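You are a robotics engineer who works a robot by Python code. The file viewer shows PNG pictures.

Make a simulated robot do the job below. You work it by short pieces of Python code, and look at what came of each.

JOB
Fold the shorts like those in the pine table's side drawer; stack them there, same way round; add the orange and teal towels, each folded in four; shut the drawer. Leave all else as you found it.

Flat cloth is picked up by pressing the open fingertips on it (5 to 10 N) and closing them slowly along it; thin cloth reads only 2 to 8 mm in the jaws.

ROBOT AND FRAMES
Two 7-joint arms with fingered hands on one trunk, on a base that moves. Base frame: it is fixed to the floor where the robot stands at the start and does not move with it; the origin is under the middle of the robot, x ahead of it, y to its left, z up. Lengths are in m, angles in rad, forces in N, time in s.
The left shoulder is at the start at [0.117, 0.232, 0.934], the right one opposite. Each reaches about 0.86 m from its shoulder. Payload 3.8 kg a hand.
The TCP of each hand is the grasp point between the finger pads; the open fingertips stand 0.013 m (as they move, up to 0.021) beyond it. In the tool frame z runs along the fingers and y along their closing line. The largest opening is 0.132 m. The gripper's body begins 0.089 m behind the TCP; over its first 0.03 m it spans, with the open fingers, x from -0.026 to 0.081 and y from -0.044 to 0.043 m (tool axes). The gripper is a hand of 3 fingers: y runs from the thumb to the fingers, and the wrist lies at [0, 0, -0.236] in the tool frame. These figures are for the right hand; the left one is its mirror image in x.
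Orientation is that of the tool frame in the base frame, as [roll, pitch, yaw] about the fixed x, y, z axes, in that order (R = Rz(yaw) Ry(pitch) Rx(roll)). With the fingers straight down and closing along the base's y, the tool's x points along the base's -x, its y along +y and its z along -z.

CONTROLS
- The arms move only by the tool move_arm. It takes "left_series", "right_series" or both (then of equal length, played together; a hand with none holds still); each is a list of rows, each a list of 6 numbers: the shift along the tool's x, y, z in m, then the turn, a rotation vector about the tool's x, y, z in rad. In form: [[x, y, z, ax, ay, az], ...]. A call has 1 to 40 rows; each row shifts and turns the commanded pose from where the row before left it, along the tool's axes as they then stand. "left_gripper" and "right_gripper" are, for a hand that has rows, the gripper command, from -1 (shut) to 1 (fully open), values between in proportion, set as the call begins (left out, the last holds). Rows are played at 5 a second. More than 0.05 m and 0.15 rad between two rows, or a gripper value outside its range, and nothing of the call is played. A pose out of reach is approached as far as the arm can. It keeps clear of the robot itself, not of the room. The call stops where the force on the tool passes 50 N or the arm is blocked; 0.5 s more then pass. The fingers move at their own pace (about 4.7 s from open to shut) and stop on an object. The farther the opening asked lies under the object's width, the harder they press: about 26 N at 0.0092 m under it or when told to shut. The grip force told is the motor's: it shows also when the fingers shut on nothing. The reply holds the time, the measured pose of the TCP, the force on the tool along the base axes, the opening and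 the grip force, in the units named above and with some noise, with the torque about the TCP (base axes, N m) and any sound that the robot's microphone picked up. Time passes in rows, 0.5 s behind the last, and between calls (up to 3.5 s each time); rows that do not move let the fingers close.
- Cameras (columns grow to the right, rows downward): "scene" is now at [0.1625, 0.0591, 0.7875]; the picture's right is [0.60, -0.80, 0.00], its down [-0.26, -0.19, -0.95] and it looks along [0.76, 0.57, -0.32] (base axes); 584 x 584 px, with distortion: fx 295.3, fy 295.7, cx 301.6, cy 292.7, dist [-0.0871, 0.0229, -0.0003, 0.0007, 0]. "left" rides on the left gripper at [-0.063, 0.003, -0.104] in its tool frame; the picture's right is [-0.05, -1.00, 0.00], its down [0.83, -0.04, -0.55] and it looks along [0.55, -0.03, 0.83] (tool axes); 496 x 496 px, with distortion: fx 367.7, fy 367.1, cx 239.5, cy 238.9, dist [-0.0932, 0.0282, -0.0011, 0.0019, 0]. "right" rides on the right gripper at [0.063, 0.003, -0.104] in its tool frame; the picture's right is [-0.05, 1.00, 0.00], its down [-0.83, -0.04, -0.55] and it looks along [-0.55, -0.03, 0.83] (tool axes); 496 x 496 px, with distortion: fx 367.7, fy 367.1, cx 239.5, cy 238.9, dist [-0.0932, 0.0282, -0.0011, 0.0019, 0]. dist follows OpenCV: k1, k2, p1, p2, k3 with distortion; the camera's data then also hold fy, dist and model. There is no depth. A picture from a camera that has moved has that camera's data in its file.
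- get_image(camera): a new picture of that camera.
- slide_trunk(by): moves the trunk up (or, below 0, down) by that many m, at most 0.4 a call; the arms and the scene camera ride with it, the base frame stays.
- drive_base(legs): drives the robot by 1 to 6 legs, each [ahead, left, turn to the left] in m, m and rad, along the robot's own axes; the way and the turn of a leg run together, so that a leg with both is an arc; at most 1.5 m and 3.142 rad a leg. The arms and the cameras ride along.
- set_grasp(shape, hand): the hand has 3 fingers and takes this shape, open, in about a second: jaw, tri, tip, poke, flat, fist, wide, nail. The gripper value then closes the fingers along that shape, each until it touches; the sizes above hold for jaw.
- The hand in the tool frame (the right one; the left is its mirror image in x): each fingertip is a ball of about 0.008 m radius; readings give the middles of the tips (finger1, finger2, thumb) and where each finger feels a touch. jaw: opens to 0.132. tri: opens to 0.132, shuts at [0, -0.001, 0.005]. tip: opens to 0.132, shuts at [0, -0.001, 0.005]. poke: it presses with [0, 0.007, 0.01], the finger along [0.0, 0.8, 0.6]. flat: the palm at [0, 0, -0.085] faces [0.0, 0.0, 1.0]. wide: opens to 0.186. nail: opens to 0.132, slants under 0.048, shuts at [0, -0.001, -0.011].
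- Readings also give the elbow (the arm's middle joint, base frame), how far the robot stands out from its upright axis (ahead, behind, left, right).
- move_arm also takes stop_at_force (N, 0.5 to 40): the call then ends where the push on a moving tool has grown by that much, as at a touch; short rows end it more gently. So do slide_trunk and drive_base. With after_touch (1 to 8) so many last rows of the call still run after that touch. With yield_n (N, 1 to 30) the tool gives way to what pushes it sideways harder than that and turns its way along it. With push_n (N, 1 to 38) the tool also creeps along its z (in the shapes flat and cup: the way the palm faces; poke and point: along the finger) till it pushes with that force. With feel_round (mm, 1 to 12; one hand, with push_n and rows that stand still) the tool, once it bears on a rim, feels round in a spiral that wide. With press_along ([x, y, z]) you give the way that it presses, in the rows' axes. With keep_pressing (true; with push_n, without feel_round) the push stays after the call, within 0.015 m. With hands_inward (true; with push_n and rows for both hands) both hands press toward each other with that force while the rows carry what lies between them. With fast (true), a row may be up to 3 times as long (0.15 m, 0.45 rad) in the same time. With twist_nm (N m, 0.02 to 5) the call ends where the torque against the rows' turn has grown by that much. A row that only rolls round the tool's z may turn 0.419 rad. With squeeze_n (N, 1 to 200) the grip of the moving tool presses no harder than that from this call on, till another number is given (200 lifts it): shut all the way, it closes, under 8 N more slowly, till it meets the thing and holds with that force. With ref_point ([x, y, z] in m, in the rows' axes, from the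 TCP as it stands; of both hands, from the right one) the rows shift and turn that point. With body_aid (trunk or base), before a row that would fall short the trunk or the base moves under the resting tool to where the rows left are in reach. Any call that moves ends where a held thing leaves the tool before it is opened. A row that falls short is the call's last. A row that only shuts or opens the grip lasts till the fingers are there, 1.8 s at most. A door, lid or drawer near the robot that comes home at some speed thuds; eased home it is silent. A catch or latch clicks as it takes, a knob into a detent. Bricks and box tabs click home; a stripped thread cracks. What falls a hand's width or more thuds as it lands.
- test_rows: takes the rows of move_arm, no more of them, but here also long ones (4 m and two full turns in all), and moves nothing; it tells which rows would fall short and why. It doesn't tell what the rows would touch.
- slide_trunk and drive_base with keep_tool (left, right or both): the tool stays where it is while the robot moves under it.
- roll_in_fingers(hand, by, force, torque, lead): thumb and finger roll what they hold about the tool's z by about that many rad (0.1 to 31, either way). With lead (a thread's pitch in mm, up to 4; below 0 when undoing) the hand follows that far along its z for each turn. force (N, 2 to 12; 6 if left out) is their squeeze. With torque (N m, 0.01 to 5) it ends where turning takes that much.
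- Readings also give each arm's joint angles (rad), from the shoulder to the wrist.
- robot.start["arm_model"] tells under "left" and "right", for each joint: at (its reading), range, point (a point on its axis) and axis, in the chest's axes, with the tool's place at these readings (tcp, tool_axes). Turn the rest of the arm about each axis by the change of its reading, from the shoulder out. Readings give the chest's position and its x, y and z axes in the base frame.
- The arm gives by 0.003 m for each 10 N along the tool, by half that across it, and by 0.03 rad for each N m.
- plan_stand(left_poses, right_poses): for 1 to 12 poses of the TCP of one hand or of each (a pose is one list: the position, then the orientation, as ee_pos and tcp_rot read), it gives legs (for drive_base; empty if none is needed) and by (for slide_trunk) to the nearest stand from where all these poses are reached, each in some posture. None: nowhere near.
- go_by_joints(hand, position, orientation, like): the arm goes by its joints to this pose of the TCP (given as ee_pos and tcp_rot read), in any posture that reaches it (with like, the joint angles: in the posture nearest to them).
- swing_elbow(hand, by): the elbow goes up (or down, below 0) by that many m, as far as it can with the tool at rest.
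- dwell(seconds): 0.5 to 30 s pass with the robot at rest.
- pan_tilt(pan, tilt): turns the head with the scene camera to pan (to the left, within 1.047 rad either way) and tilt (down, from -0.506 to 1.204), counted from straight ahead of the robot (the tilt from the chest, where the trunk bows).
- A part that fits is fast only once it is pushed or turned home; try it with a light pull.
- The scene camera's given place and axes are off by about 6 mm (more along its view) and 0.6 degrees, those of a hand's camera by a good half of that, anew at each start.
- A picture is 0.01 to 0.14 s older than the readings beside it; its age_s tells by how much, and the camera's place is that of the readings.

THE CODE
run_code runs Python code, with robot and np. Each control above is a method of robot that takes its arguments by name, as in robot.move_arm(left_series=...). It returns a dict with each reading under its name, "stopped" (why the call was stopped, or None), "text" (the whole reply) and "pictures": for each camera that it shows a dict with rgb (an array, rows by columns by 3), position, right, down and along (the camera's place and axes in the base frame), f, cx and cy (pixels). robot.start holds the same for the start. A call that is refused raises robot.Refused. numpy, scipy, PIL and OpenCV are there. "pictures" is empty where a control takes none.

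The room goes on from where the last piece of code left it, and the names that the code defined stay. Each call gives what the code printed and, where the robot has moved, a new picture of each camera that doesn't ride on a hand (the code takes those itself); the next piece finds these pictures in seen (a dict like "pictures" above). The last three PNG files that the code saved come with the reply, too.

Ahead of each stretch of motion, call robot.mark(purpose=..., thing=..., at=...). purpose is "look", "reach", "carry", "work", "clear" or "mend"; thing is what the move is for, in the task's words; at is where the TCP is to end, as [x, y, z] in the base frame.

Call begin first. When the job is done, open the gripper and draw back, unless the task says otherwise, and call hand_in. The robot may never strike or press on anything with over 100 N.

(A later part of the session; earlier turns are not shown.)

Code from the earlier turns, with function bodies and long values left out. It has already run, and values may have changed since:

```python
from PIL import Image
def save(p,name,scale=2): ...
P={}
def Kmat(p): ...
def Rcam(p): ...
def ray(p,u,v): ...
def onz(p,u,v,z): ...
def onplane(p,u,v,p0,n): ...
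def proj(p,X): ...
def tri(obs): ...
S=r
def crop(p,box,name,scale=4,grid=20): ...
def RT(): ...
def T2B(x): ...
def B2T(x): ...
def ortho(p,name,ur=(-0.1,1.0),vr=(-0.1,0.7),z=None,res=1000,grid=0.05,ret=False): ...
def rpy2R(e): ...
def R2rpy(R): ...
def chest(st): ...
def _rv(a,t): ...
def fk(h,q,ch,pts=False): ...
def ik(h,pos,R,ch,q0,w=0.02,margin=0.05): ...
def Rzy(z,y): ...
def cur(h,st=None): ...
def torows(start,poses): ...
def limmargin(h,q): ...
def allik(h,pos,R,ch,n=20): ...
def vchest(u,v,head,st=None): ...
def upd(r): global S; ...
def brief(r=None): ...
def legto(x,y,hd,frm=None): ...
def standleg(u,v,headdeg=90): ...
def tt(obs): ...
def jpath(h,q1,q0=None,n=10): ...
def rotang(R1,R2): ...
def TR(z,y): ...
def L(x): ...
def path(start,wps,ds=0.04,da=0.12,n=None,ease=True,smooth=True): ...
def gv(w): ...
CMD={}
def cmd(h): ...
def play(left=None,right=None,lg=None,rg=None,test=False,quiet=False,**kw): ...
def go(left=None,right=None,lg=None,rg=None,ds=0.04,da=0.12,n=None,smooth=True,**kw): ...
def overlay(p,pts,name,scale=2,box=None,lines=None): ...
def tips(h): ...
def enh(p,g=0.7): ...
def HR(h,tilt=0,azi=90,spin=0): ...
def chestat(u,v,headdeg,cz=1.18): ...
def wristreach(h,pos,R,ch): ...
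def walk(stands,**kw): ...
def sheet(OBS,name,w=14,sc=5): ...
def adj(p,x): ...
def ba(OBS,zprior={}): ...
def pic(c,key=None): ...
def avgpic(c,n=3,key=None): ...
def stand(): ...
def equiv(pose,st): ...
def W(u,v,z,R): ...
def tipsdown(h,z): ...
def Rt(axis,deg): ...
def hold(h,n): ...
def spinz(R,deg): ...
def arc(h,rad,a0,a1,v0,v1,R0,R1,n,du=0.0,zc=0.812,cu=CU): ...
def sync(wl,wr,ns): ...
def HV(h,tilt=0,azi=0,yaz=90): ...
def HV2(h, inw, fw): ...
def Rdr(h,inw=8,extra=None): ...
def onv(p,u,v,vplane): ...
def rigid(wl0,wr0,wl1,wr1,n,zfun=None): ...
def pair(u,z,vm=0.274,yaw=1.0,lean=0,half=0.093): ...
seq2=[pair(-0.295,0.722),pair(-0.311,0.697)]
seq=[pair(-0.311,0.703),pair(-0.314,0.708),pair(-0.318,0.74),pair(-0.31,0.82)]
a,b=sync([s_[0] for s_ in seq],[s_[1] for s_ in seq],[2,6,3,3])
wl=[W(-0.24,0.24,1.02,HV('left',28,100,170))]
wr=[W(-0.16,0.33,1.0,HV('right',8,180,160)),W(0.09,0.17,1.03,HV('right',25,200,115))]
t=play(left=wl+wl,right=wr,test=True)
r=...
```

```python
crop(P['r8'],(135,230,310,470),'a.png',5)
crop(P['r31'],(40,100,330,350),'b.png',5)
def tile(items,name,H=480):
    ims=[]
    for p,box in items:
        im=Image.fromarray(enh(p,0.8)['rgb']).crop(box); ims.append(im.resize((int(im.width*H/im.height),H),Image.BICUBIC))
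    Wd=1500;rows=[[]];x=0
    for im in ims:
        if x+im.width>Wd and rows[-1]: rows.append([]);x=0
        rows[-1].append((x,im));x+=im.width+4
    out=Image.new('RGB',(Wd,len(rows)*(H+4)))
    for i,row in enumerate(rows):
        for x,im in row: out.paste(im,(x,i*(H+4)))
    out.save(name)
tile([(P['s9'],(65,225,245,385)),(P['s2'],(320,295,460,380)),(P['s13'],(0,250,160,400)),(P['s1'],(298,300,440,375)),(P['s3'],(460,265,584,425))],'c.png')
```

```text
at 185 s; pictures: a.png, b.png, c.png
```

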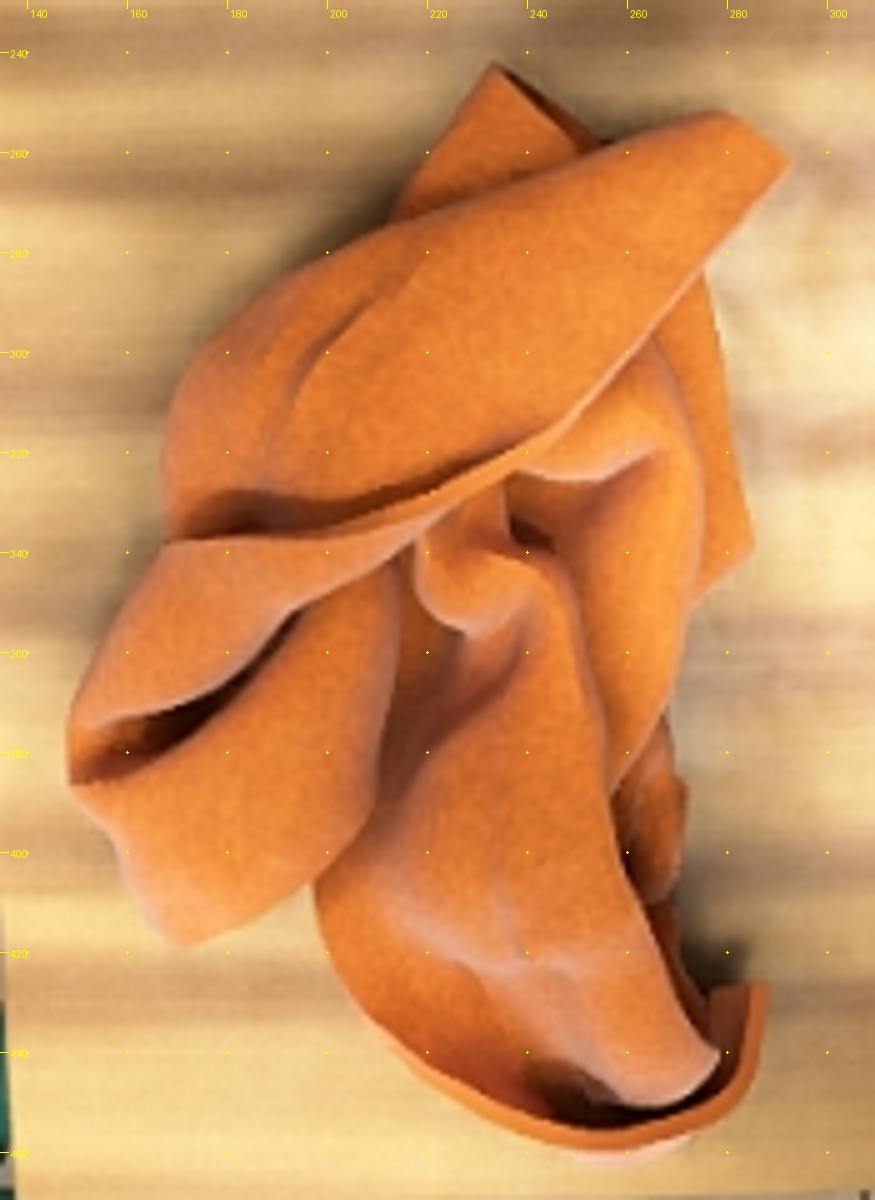

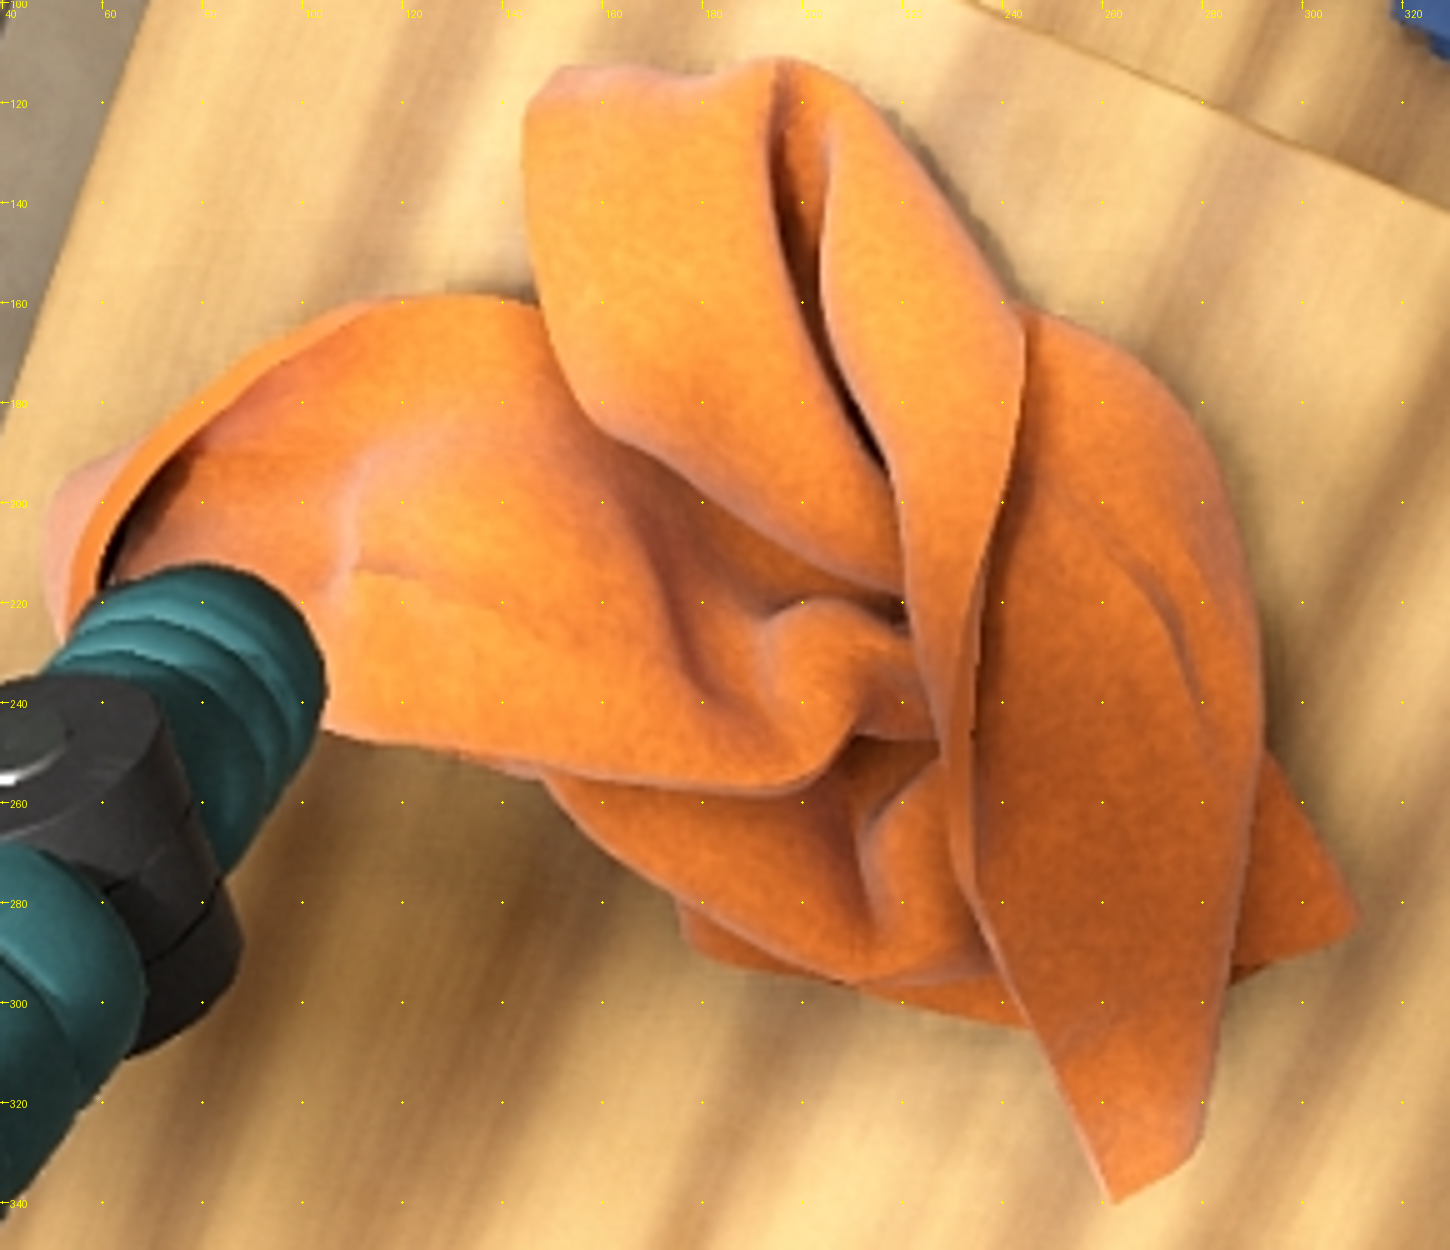

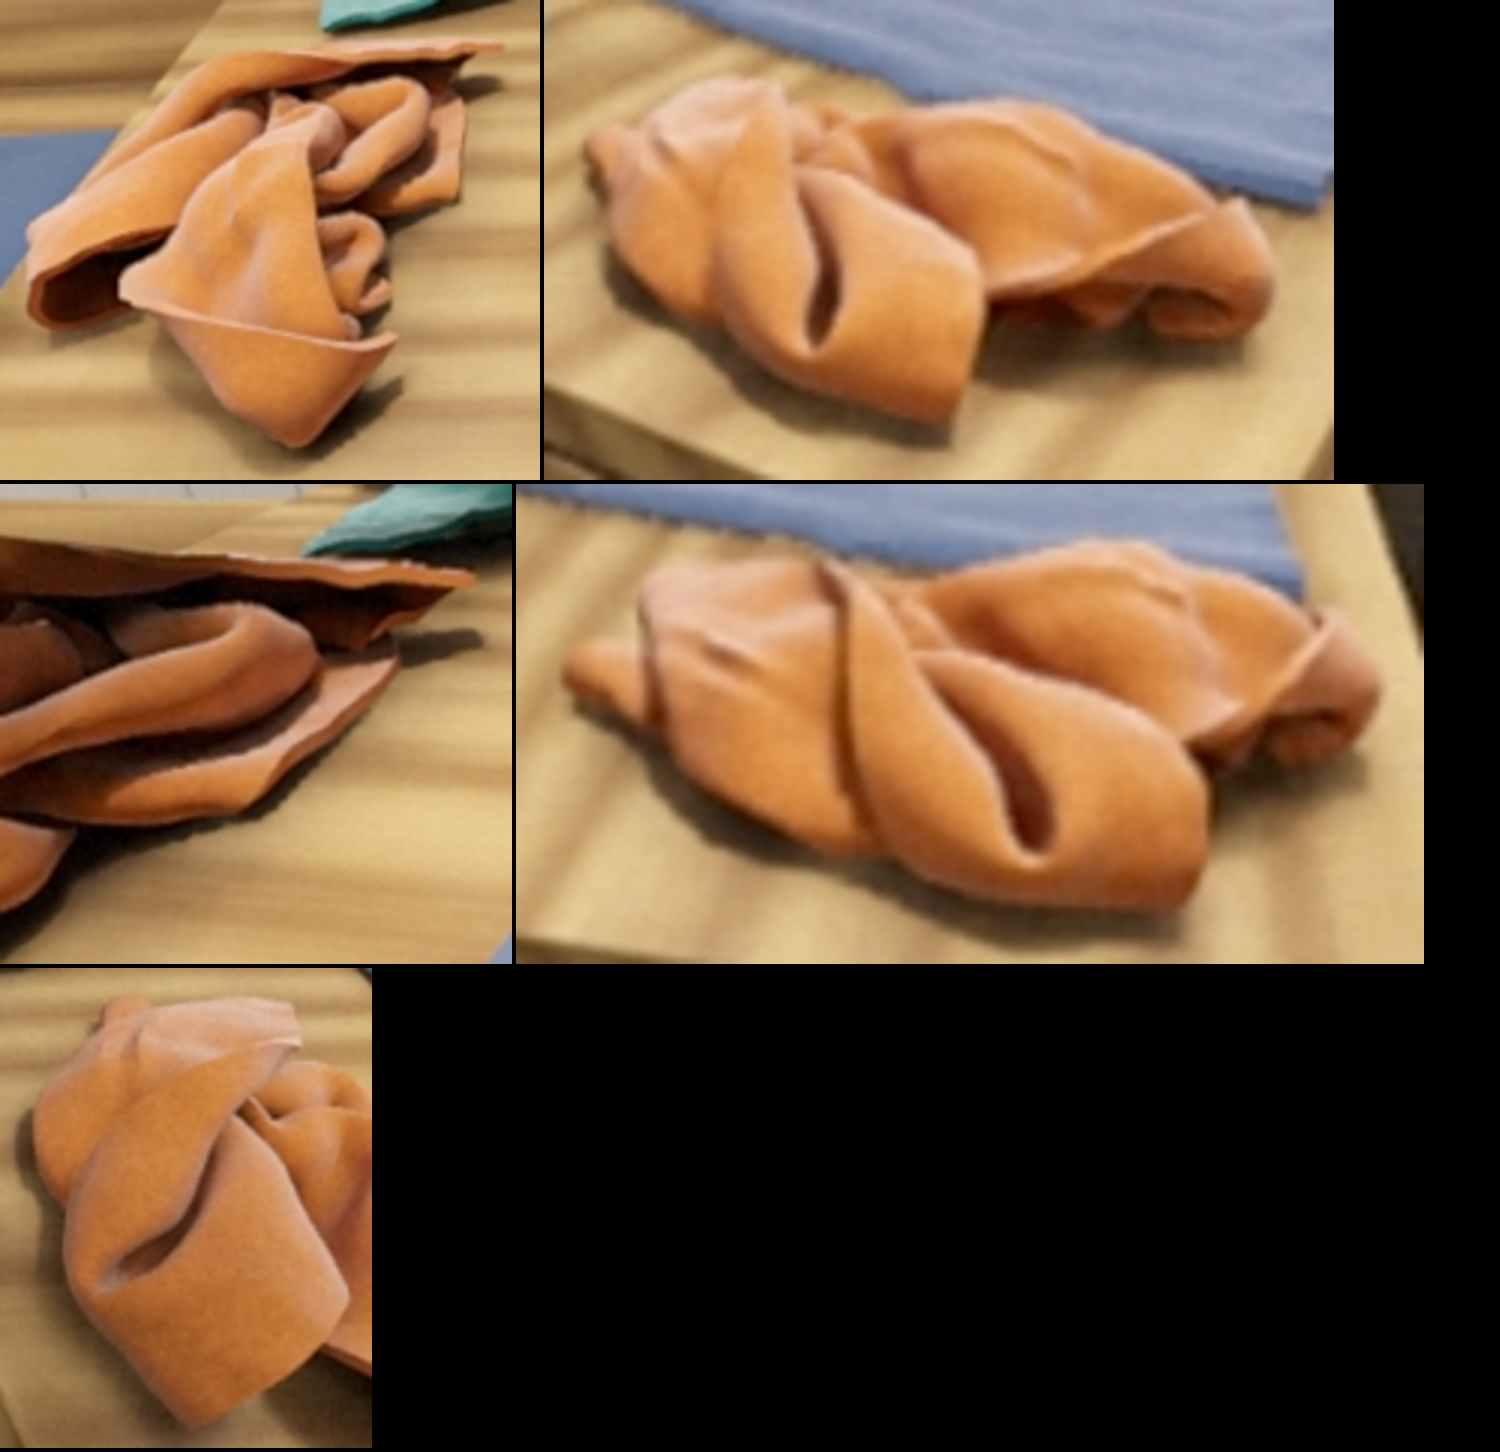

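```python
print('Q',tt([(P['r8'],287,427),(P['s9'],197,337.5),(P['s2'],450.5,331),(P['s1'],422,319)]))
print('N',tt([(P['r8'],292.5,262),(P['l9'],434.5,134.5),(P['s9'],233,240.5),(P['r31'],262,340),(P['s13'],148,280)]))
print('N2',tt([(P['r8'],280,252),(P['r31'],279,330)]))
print('Qbend',tt([(P['r8'],260,458),(P['s9'],165,332)]),'Qlow',tt([(P['s9'],164,373),(P['r31'],50,200)]))
crop(P['l24'],(180,360,420,496),'a.png',5)
crop(P['l9'],(340,300,440,380),'b.png',8,grid=10)
print(S['right_joint angles'],B2T(S['right_elbow']))
```

```text
Q (array([0.1894, 0.0425, 0.83  ]), [0.02, 0.0037, 0.0155, 0.0059])
N (array([0.1993, 0.2483, 0.8214]), [0.0034, 0.0022, 0.0016, 0.0005, 0.0007])
N2 (array([0.1832, 0.2602, 0.8198]), [0.001, 0.001])
Qbend (array([0.1567, 0.0403, 0.8446]), [0.0082, 0.0082]) Qlow (array([0.1548, 0.0169, 0.8108]), [0.0057, 0.0057])
[0.955, 2.45, -1.272, 2.157, 2.557, -1.037, -0.136] [ 0.3028 -0.0403  1.3751]
at 185 s; pictures: a.png, b.png
```

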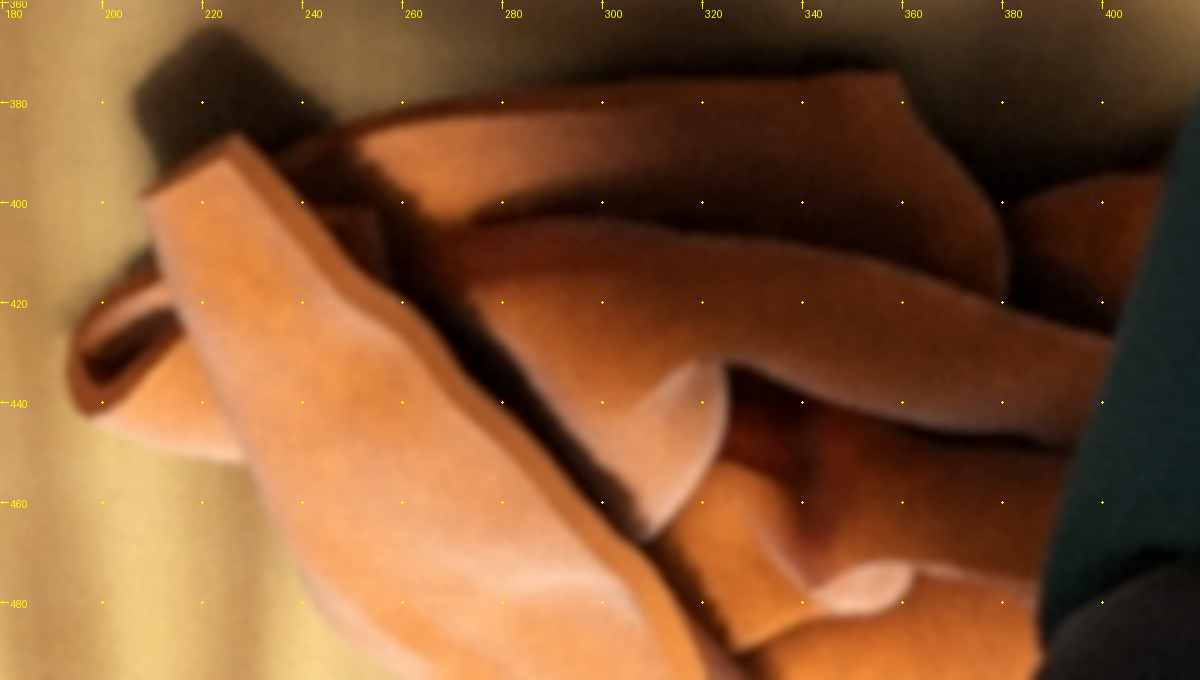

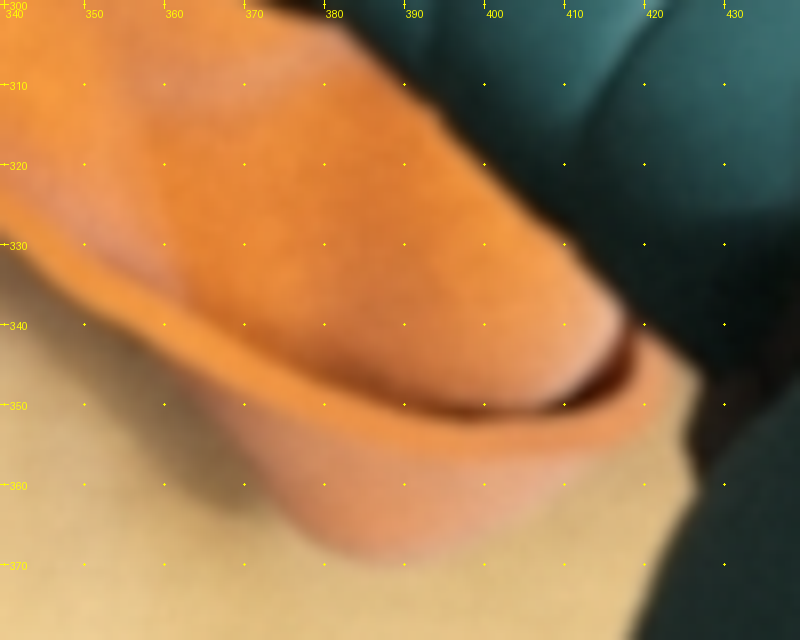

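```python
st=(0.31,-0.24,98)
r=walk([(0.05,-0.355,112),st])
r=upd(robot.pan_tilt(pan=0.25,tilt=0.8))
s32=avgpic('scene',3,'s32');save(s32,'a.png',2)
print('Q',tt([(P['r8'],287,427),(P['s9'],197,337.5)]))
print(proj(s32,T2B([0.19,0.055,0.82])))
```

```text
t 189.1 stopped: None
  left T [0.4507 0.2561 1.0222] F [-0.0589  0.1286 -0.4   ] w 0.0694 gf 0.1 q [1.758, 0.091, -1.145, 1.265, 1.094, -1.435, 2.271]
  right T [0.7054 0.0359 1.032 ] F [0.2332 0.3401 0.3   ] w 0.0867 gf 0.1 q [0.951, 2.452, -1.271, 2.159, 2.557, -1.031, -0.129]
  base T [ 0.3038 -0.246 ] head 98.3 chest z 1.182
   stops so far 1
Q (array([0.1839, 0.0576, 0.8171]), [0.0017, 0.0017])
[[276.3827 365.6423]]
at 191 s; pictures: scene, a.png
```

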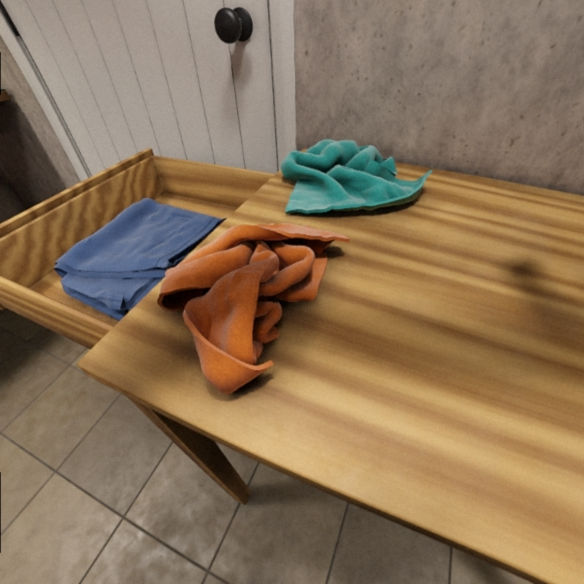

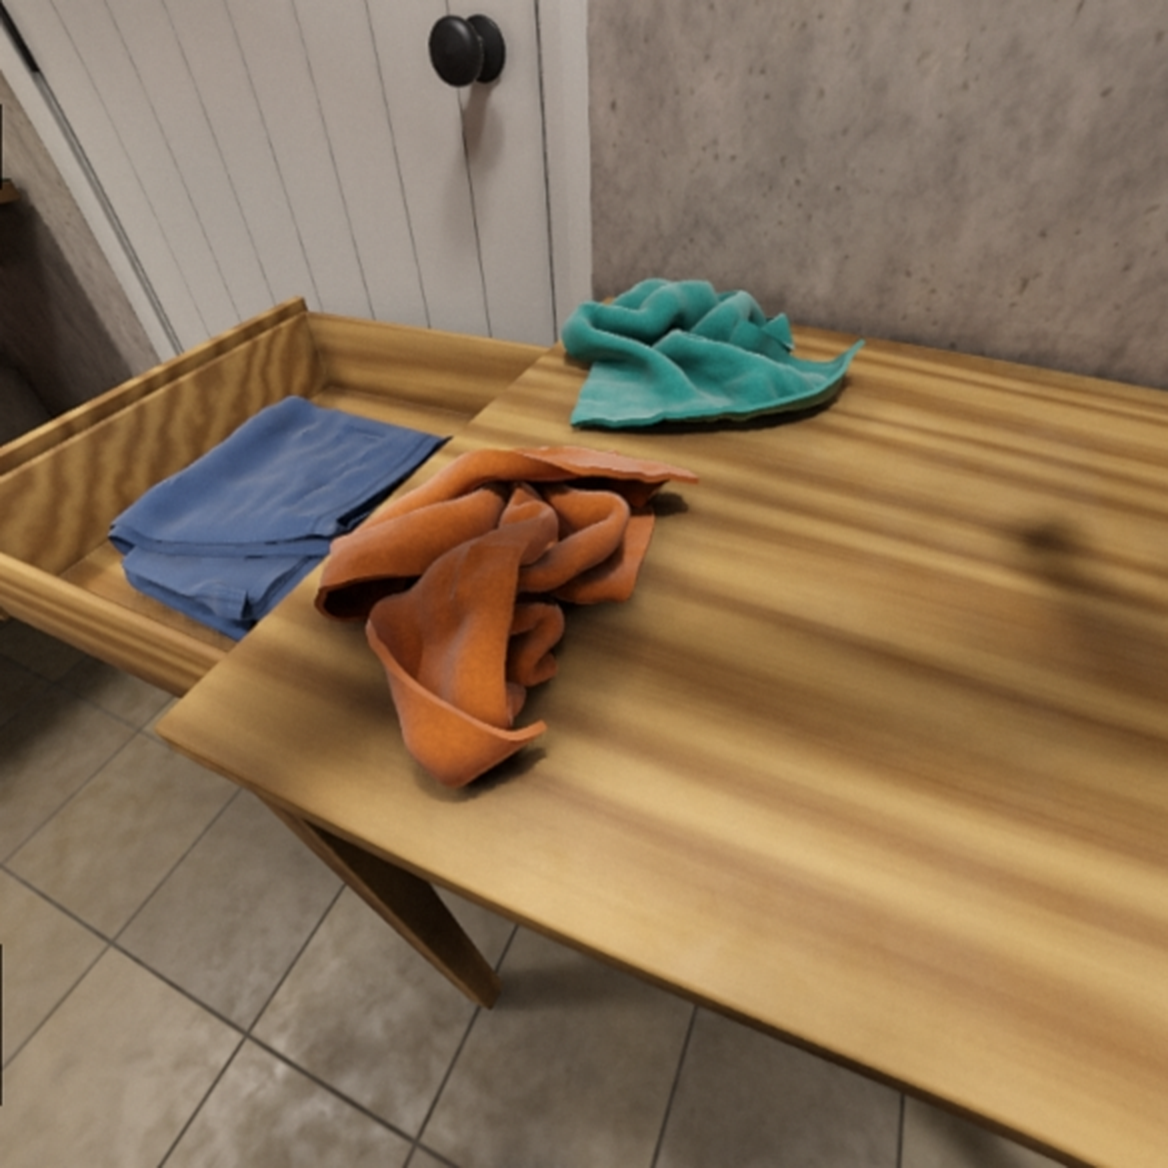

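```python
RL=HV('left',0,0,40);RR=HV('right',20,170,-10)
wl=[W(0.26,0.27,0.93,HV('left',10,90,75)),W(0.193,0.248,0.87,RL)]
wr=[W(0.45,0.06,0.97,HV('right',20,170,40)),W(0.19,0.05,0.875,RR)]
t=play(left=wl+[W(0.193,0.248,0.812,RL)],right=wr+[W(0.183,0.05,0.82,RR)],test=True)
if 'every row' in t['text']:
    r=go(left=wl,right=wr,lg=gv(0.028),rg=gv(0.018))
    overlay(avgpic('left',2,'l33'),tipsdown('left',0.81)+[T2B([0.199,0.248,0.821])],'a.png');overlay(avgpic('right',2,'r33'),tipsdown('right',0.817)+[T2B([0.184,0.058,0.817])],'b.png')
    crop(avgpic('scene',2,'s33'),(130,130,420,420),'c.png',4)
    print(B2T(tips('left')),B2T(tips('right')))
```

```text
TEST: right hand would fall short: row 2, 3 (row 2: joint 1, 2 at its end (1 is at the shoulder); short by 0.185 m and 0.576 rad; another posture of the arm reaches the last pose; with body_aid the robot looks for a place from which the rows are in reach)
at 191 s; pictures: scene
```

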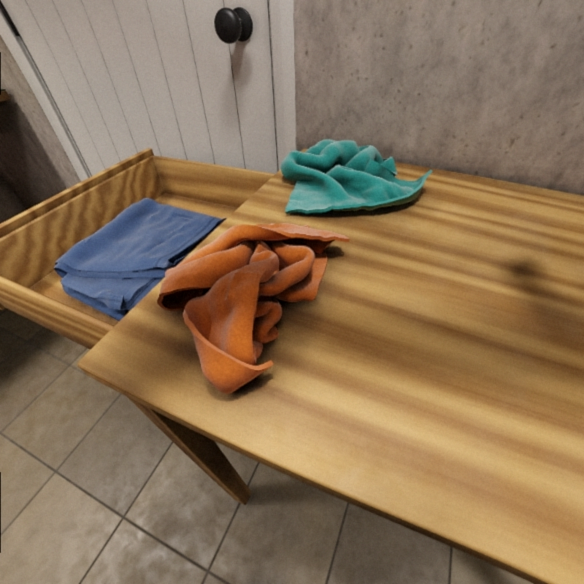

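```python
pr=W(0.215,0.05,0.90,RR)
qr,e1,e2=ik('right',*pr,chest(S),np.array([1.0,0.7,-1.0,1.8,1.0,-1.2,2.0]));print(qr,e1,e2)
jpath('right',qr,n=8)
```

```text
[ 0.553   0.0998 -0.5911  2.1984  0.5761 -1.9571  2.952 ] 0.01601810796749428 0.12492693146292122
0.0 tcp [0.7059 0.036  1.0322] z [-0.4152  0.0738 -0.9067] elb [ 0.7914 -0.251   1.3756]
0.1 tcp [0.6689 0.0265 0.9704] z [-0.3553 -0.2097 -0.9109] elb [ 0.8258 -0.1757  1.3296]
0.2 tcp [0.6323 0.0234 0.9165] z [-0.2303 -0.371  -0.8996] elb [ 0.8385 -0.1073  1.2659]
0.4 tcp [0.5852 0.0291 0.8694] z [-0.1148 -0.405  -0.9071] elb [ 0.8287 -0.0519  1.1903]
0.5 tcp [0.5205 0.0397 0.8329] z [-0.0659 -0.3445 -0.9365] elb [ 0.797  -0.0141  1.11  ]
0.6 tcp [0.4402 0.0496 0.8141] z [-0.1023 -0.235  -0.9666] elb [0.7456 0.004  1.033 ]
0.8 tcp [0.3539 0.0558 0.8184] z [-0.2039 -0.1147 -0.9722] elb [0.6783 0.0022 0.9669]
0.9 tcp [0.2749 0.0581 0.8447] z [-0.3292 -0.0071 -0.9442] elb [ 0.5999 -0.0173  0.9186]
1.0 tcp [0.2139 0.0572 0.8857] z [-0.4391  0.0735 -0.8954] elb [ 0.5162 -0.0508  0.893 ]
at 191 s; pictures: none, as the robot has not moved
```

```python
for st in [(0.2,-0.32,82),(0.15,-0.33,82),(0.17,-0.34,75)]:
    wl=[equiv(W(0.26,0.27,0.93,HV('left',10,90,75)),st),equiv(W(0.193,0.248,0.87,RL),st),equiv(W(0.193,0.248,0.812,RL),st)]
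    wr=[equiv(W(0.40,0.06,0.90,HV('right',20,150,40)),st),equiv(W(0.19,0.05,0.865,RR),st),equiv(W(0.183,0.05,0.82,RR),st)]
    print(st);play(left=wl,right=wr,test=True)
    print(ik('right',*wr[-1],chest(S),np.array([1.5,0.9,-1.2,1.8,1.2,-1.2,2.0])),wristreach('left',*wl[-1],chest(S)))
```

```text
(0.2, -0.32, 82)
TEST: every row is in reach
(array([ 0.9621,  0.387 , -0.9779,  1.7975,  0.9931, -1.4705,  2.952 ]), np.float64(2.884196630180239e-05), np.float64(0.00030821610440518187)) 0.5753482574635005
(0.15, -0.33, 82)
TEST: every row is in reach
(array([ 1.0707,  0.5987, -1.1134,  1.8409,  1.1578, -1.2895,  2.9519]), np.float64(2.8202275550068608e-05), np.float64(0.00022194975106597296)) 0.6049088417623694
(0.17, -0.34, 75)
TEST: every row is in reach
(array([ 1.2299,  0.4381, -1.2406,  1.6623,  1.2432, -1.2112,  2.8926]), np.float64(1.1994736239078879e-05), np.float64(0.00013080132756696487)) 0.5773570175354051
at 191 s; pictures: scene
```

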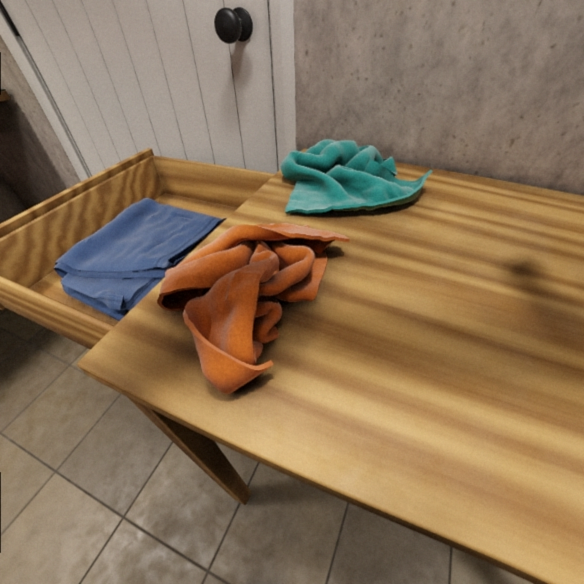

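```python
r=walk([(0.19,-0.32,82)])
r=upd(robot.pan_tilt(pan=0.15,tilt=0.7))
wl=[W(0.26,0.25,0.93,HV('left',10,90,75)),W(0.193,0.248,0.87,RL)]
wr=[W(0.40,0.02,0.91,HV('right',20,150,40)),W(0.19,0.05,0.875,RR)]
t=play(left=wl+[W(0.193,0.248,0.812,RL)],right=wr+[W(0.183,0.05,0.82,RR)],test=True)
if 'every row' in t['text']:
    r=go(left=wl,right=wr,lg=gv(0.028),rg=gv(0.018))
    overlay(avgpic('left',2,'l33'),tipsdown('left',0.81)+[T2B([0.199,0.248,0.821])],'a.png');overlay(avgpic('right',2,'r33'),tipsdown('right',0.817)+[T2B([0.184,0.058,0.817])],'b.png')
    crop(avgpic('scene',2,'s33'),(160,130,450,420),'c.png',4)
    print(B2T(tips('left')),B2T(tips('right')))
```

```text
t 192.7 stopped: None
  left T [0.4707 0.118  1.0226] F [ 0.   0.  -0.4] w 0.0694 gf 0.1 q [1.758, 0.091, -1.145, 1.265, 1.094, -1.436, 2.271]
  right T [ 0.654  -0.1648  1.0325] F [0.1983 0.2463 0.    ] w 0.0867 gf 0.0 q [0.953, 2.452, -1.271, 2.159, 2.557, -1.033, -0.129]
  base T [ 0.1883 -0.3243] head 82.0 chest z 1.1819
   stops so far 1
TEST: every row is in reach
t 197.7 stopped: None
  left T [0.193  0.2478 0.8706] F [-0.1875  0.0697  0.2   ] w 0.0278 gf 0.0 q [1.478, 0.489, -1.255, 1.033, 1.445, -1.463, 0.099]
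  right T [0.1902 0.0497 0.8754] F [ 0.316  -0.0108  0.1   ] w 0.0173 gf 0.1 q [1.054, 0.463, -0.93, 1.888, 1.121, -1.534, 3.007]
  base T [ 0.1881 -0.3244] head 82.0 chest z 1.1818
   left joints allow a turn about the tool's z of [2.967, -2.967]
   right joints allow a turn about the tool's z of [0.349, -6.109]
   stops so far 1
[[0.2167 0.2536 0.8654]
 [0.202  0.271  0.8667]
 [0.1762 0.2335 0.8666]] [[0.2064 0.0584 0.8641]
 [0.2023 0.0349 0.8647]
 [0.1718 0.0528 0.8784]]
at 198 s; pictures: scene, a.png, b.png, c.png
```

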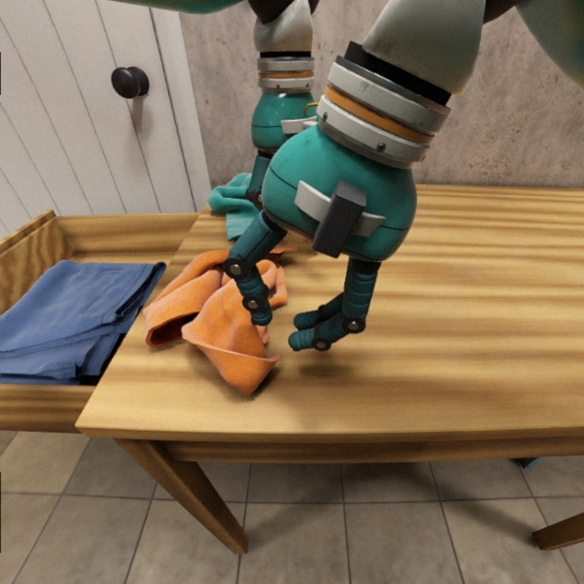

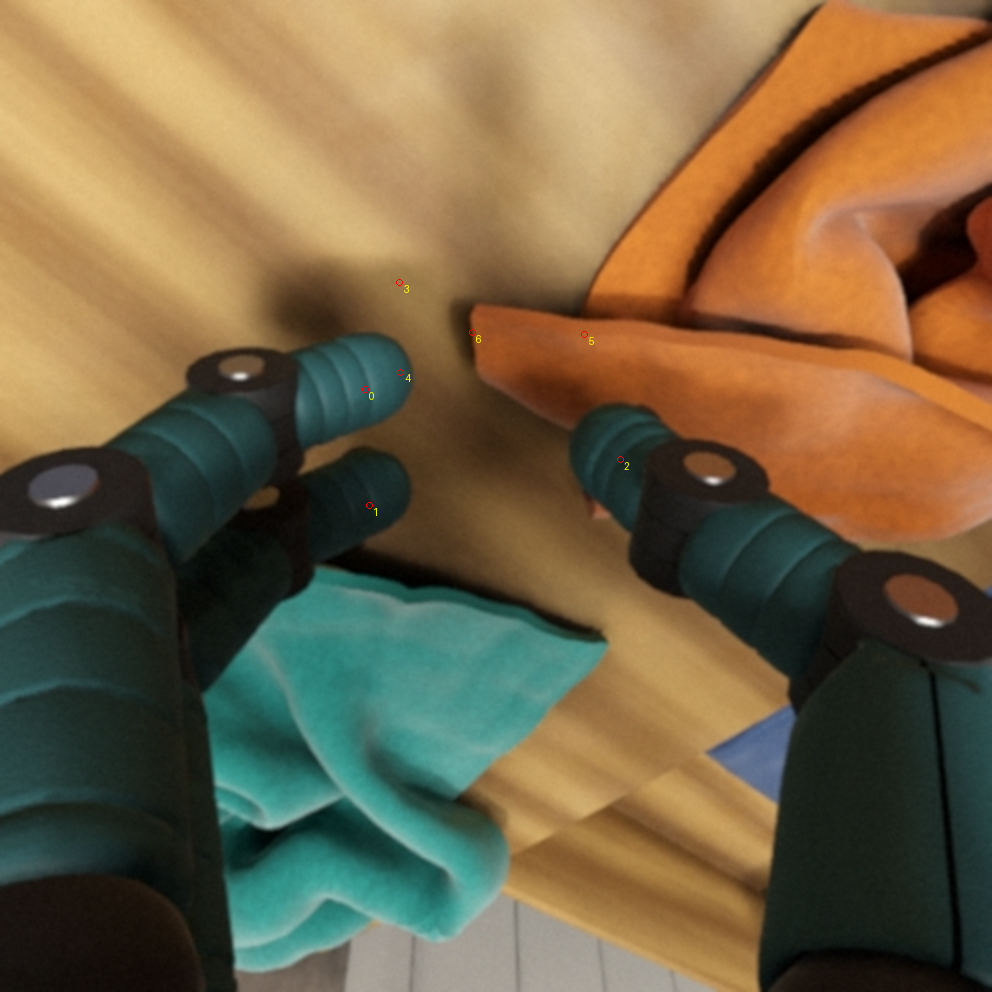

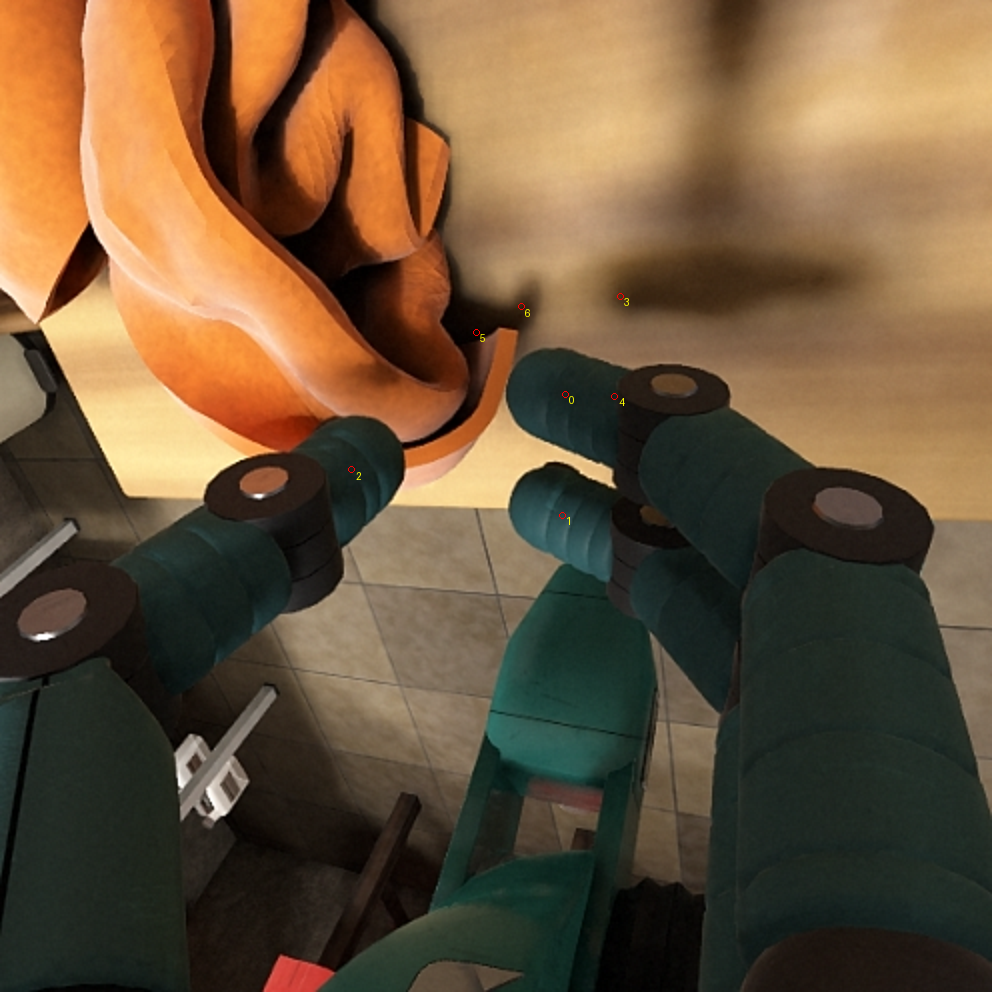

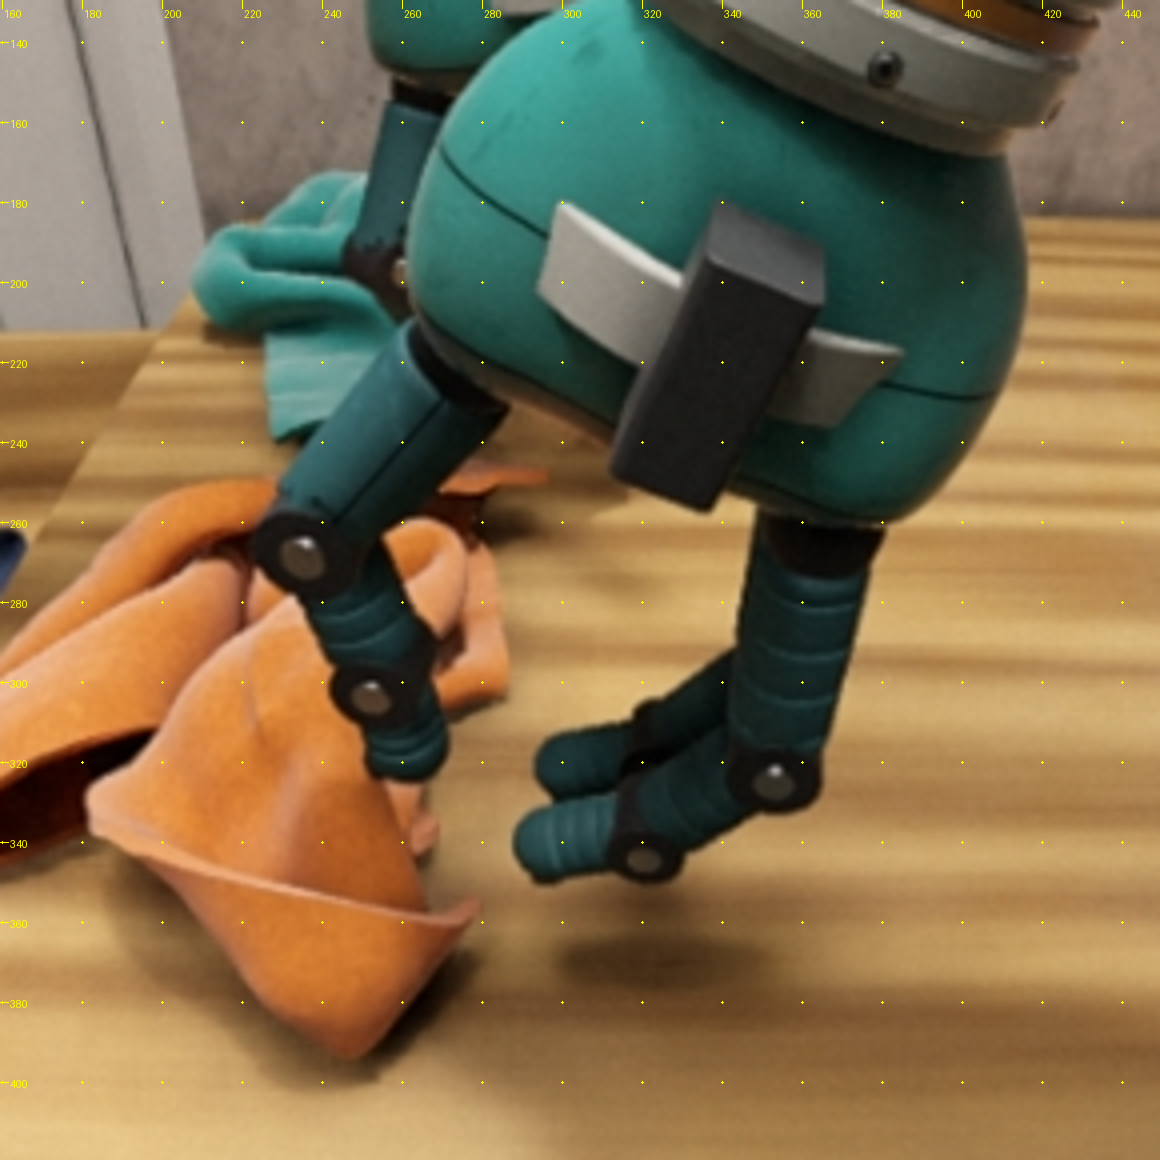

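```python
r33,l33,s33=P['r33'],P['l33'],P['s33']
print('Q',tt([(r33,254,165),(s33,278,355)]),tt([(r33,254,165),(s33,278,355),(P['s32'],271,362)]))
print('N',tt([(l33,238,153),(s33,296,248)]),tt([(l33,238,153),(s33,296,248),(P['s32'],349,239)]))
print('Qbend',tt([(r33,238,213),(s33,266,359)]))
print('cone',B2T(onz(r33,233,195,0.822)),B2T(onz(r33,233,195,0.812)))
for uv in [(238,153),(240,186),(290,212),(330,162)]: print(B2T(onz(l33,*uv,0.822)))
print('bottom edge',B2T(onz(l33,293,152,0.805)))
```

```text
Q (array([0.1836, 0.0547, 0.8233]), [0.0011, 0.0011]) (array([0.1841, 0.0548, 0.8231]), [0.0016, 0.0006, 0.0011])
N (array([0.2015, 0.2419, 0.8259]), [0.0019, 0.0019]) (array([0.2013, 0.2417, 0.8266]), [0.0022, 0.0016, 0.0008])
Qbend (array([0.176 , 0.0386, 0.8374]), [0.0004, 0.0004])
cone [0.1684 0.0402 0.822 ] [0.1634 0.0355 0.812 ]
[0.2025 0.2426 0.822 ]
[0.1912 0.2535 0.822 ]
[0.1647 0.2472 0.822 ]
[0.1702 0.218  0.822 ]
bottom edge [0.1795 0.2289 0.805 ]
at 198 s; pictures: none, as the robot has not moved
```

```python
RL=Rt([-np.sin(np.radians(32)),np.cos(np.radians(32)),0],3)@HV('left',0,0,32);RR=HV('right',14,170,-10)
wl=[W(0.194,0.246,0.845,RL),W(0.194,0.246,0.818,RL)];wr=[W(0.187,0.046,0.85,RR),W(0.187,0.046,0.822,RR)]
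t=play(left=wl,right=wr,test=True)
if 'every row' in t['text']:
    r=go(left=wl,right=wr,n=5)
    r=play(left=hold('left',3),push_n=5,quiet=True);brief(r)
    save(pic('left'),'a.png',1);save(pic('right'),'b.png',2);crop(pic('scene'),(200,270,360,410),'c.png',5)
    print(B2T(tips('left')),B2T(tips('right')))
```

```text
TEST: every row is in reach
t 199.2 stopped: None
  left T [0.1939 0.2456 0.8189] F [-0.7955 -0.1309  2.5   ] w 0.0282 gf 0.1 q [1.438, 0.375, -1.297, 0.859, 1.414, -1.433, -0.105]
  right T [0.187  0.046  0.8223] F [-0.0589  0.1286  1.1   ] w 0.0176 gf 0.1 q [1.016, 0.384, -1.004, 1.784, 1.012, -1.557, 2.983]
  base T [ 0.1881 -0.3244] head 82.0 chest z 1.1818
   left joints allow a turn about the tool's z of [2.793, -3.142]
   right joints allow a turn about the tool's z of [0.524, -6.283]
   stops so far 1
t 200.2 stopped: None
  left T [0.194  0.2456 0.8179] F [-0.7258  0.0565  4.5   ] w 0.0275 gf 0.1 q [1.436, 0.374, -1.297, 0.855, 1.412, -1.433, -0.105]
  right T [0.187  0.0457 0.8224] F [-0.2355  0.5143  1.    ] w 0.0173 gf 0.1 q [1.016, 0.384, -1.004, 1.785, 1.012, -1.557, 2.985]
  base T [ 0.1881 -0.3244] head 82.0 chest z 1.1817
   left_mean force [-0.73, 0.02, 3.25]
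   right_mean force [-0.2, 0.25, 1.09]
   left joints allow a turn about the tool's z of [2.793, -3.142]
   stops so far 1
[[0.2179 0.248  0.8113]
 [0.2059 0.2672 0.8127]
 [0.1738 0.2332 0.8157]] [[0.2044 0.0541 0.8127]
 [0.2002 0.0306 0.8133]
 [0.1685 0.0488 0.8235]]
at 201 s; pictures: scene, a.png, b.png, c.png
```

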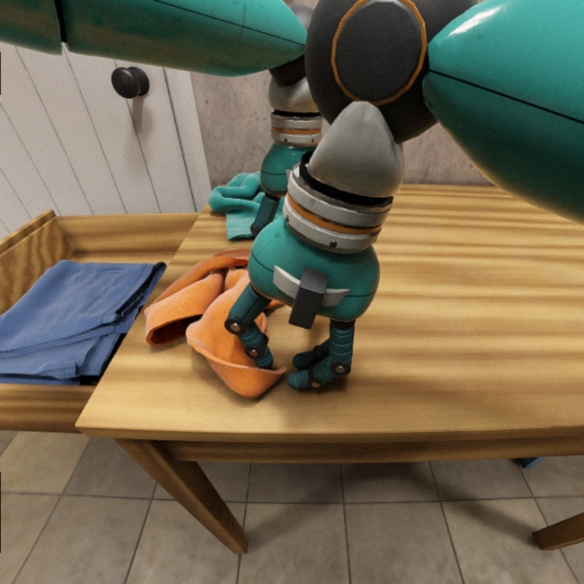

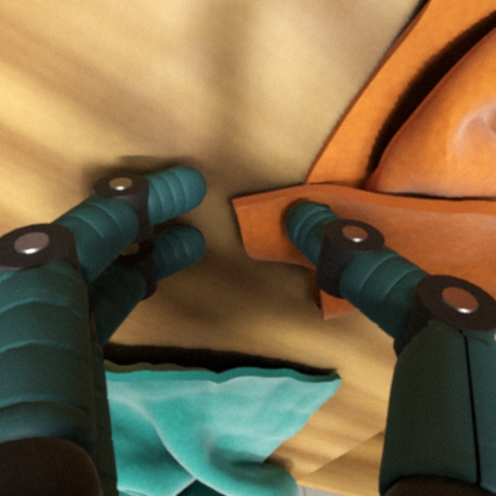

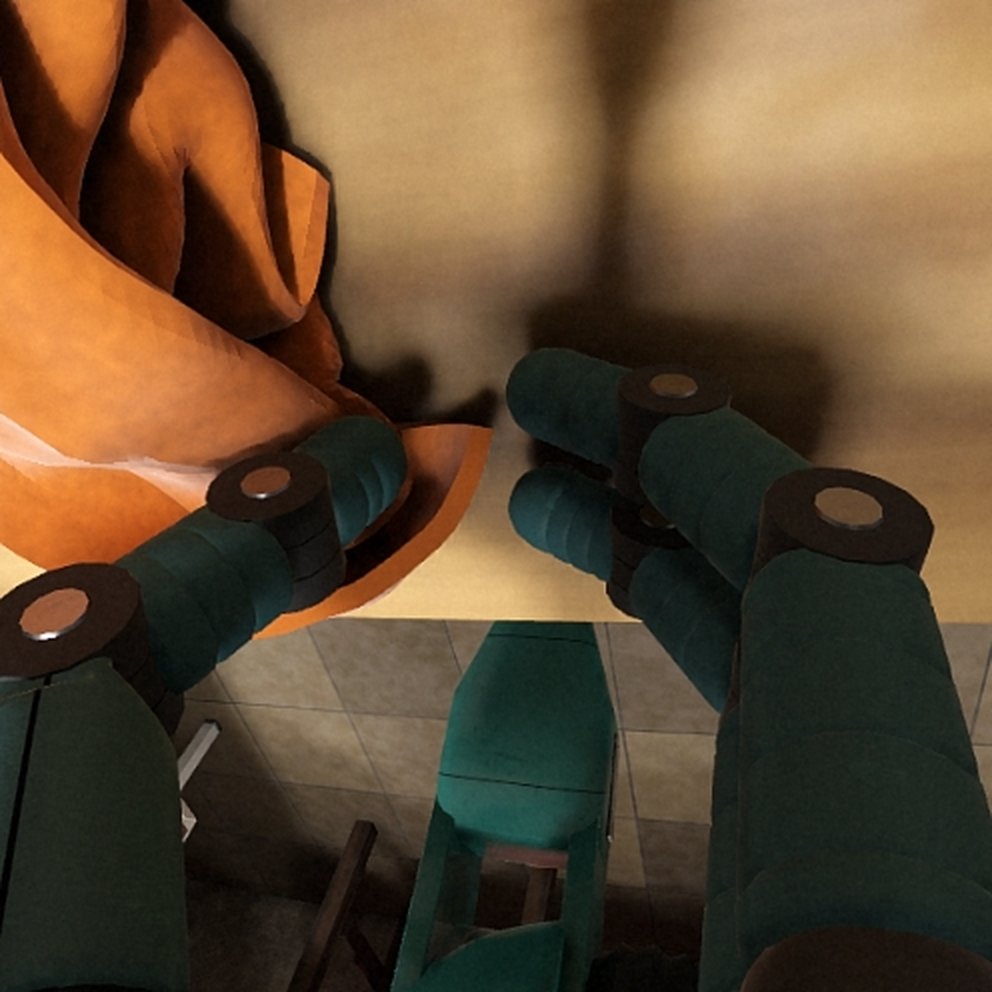

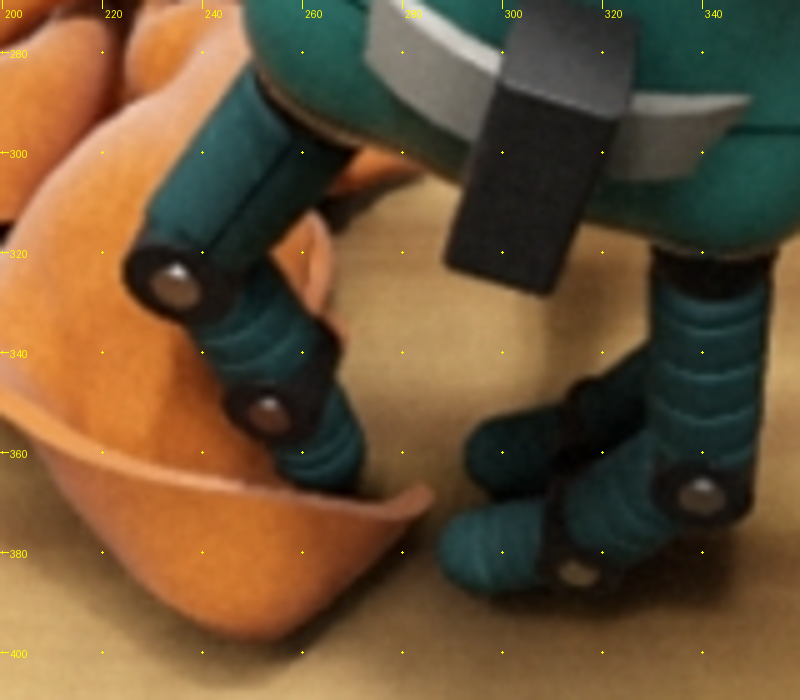

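```python
CMD.clear()
pl,Rl=cur('left');pr,Rr=cur('right')
a=[(pl,Rl)]*7
b=[(pr+RT()@np.array([-0.002,-0.008,-0.001])*min(1,(i+1)/2),Rr) for i in range(7)]
r=play(a,b,lg=-1,rg=-1)
print(S['left_fingertips'],S['right_fingertips'])
save(pic('left'),'a.png',2);save(pic('right'),'b.png',2);crop(pic('scene'),(200,270,360,410),'c.png',5)
```

```text
t 203.0 stopped: None
  left T [0.194  0.2457 0.8168] F [-0.4206 -0.2703  0.2   ] w 0.0 gf 25.5 q [1.435, 0.375, -1.297, 0.86, 1.412, -1.429, -0.103]
  right T [0.1846 0.0383 0.8214] F [0.1743 0.4686 0.2   ] w 0.0 gf 25.7 q [1.007, 0.38, -1.011, 1.81, 1.0, -1.564, 3.005]
  base T [ 0.1881 -0.3244] head 82.0 chest z 1.1819
   left_mean force [-0.46, -0.83, 1.5]
   right_mean force [-0.04, 0.68, 0.73]
   left joints allow a turn about the tool's z of [2.793, -3.142]
   right joints allow a turn about the tool's z of [0.524, -6.283]
   stops so far 1
[[-0.0118, 0.0012, 0.0048], [0.0124, 0.001, 0.0031], [-0.0002, 0.0004, 0.0026]] [[0.0114, -0.0023, 0.0033], [-0.0123, 0.0035, 0.005], [-0.0016, -0.0003, 0.003]]
at 203 s; pictures: scene, a.png, b.png, c.png
```

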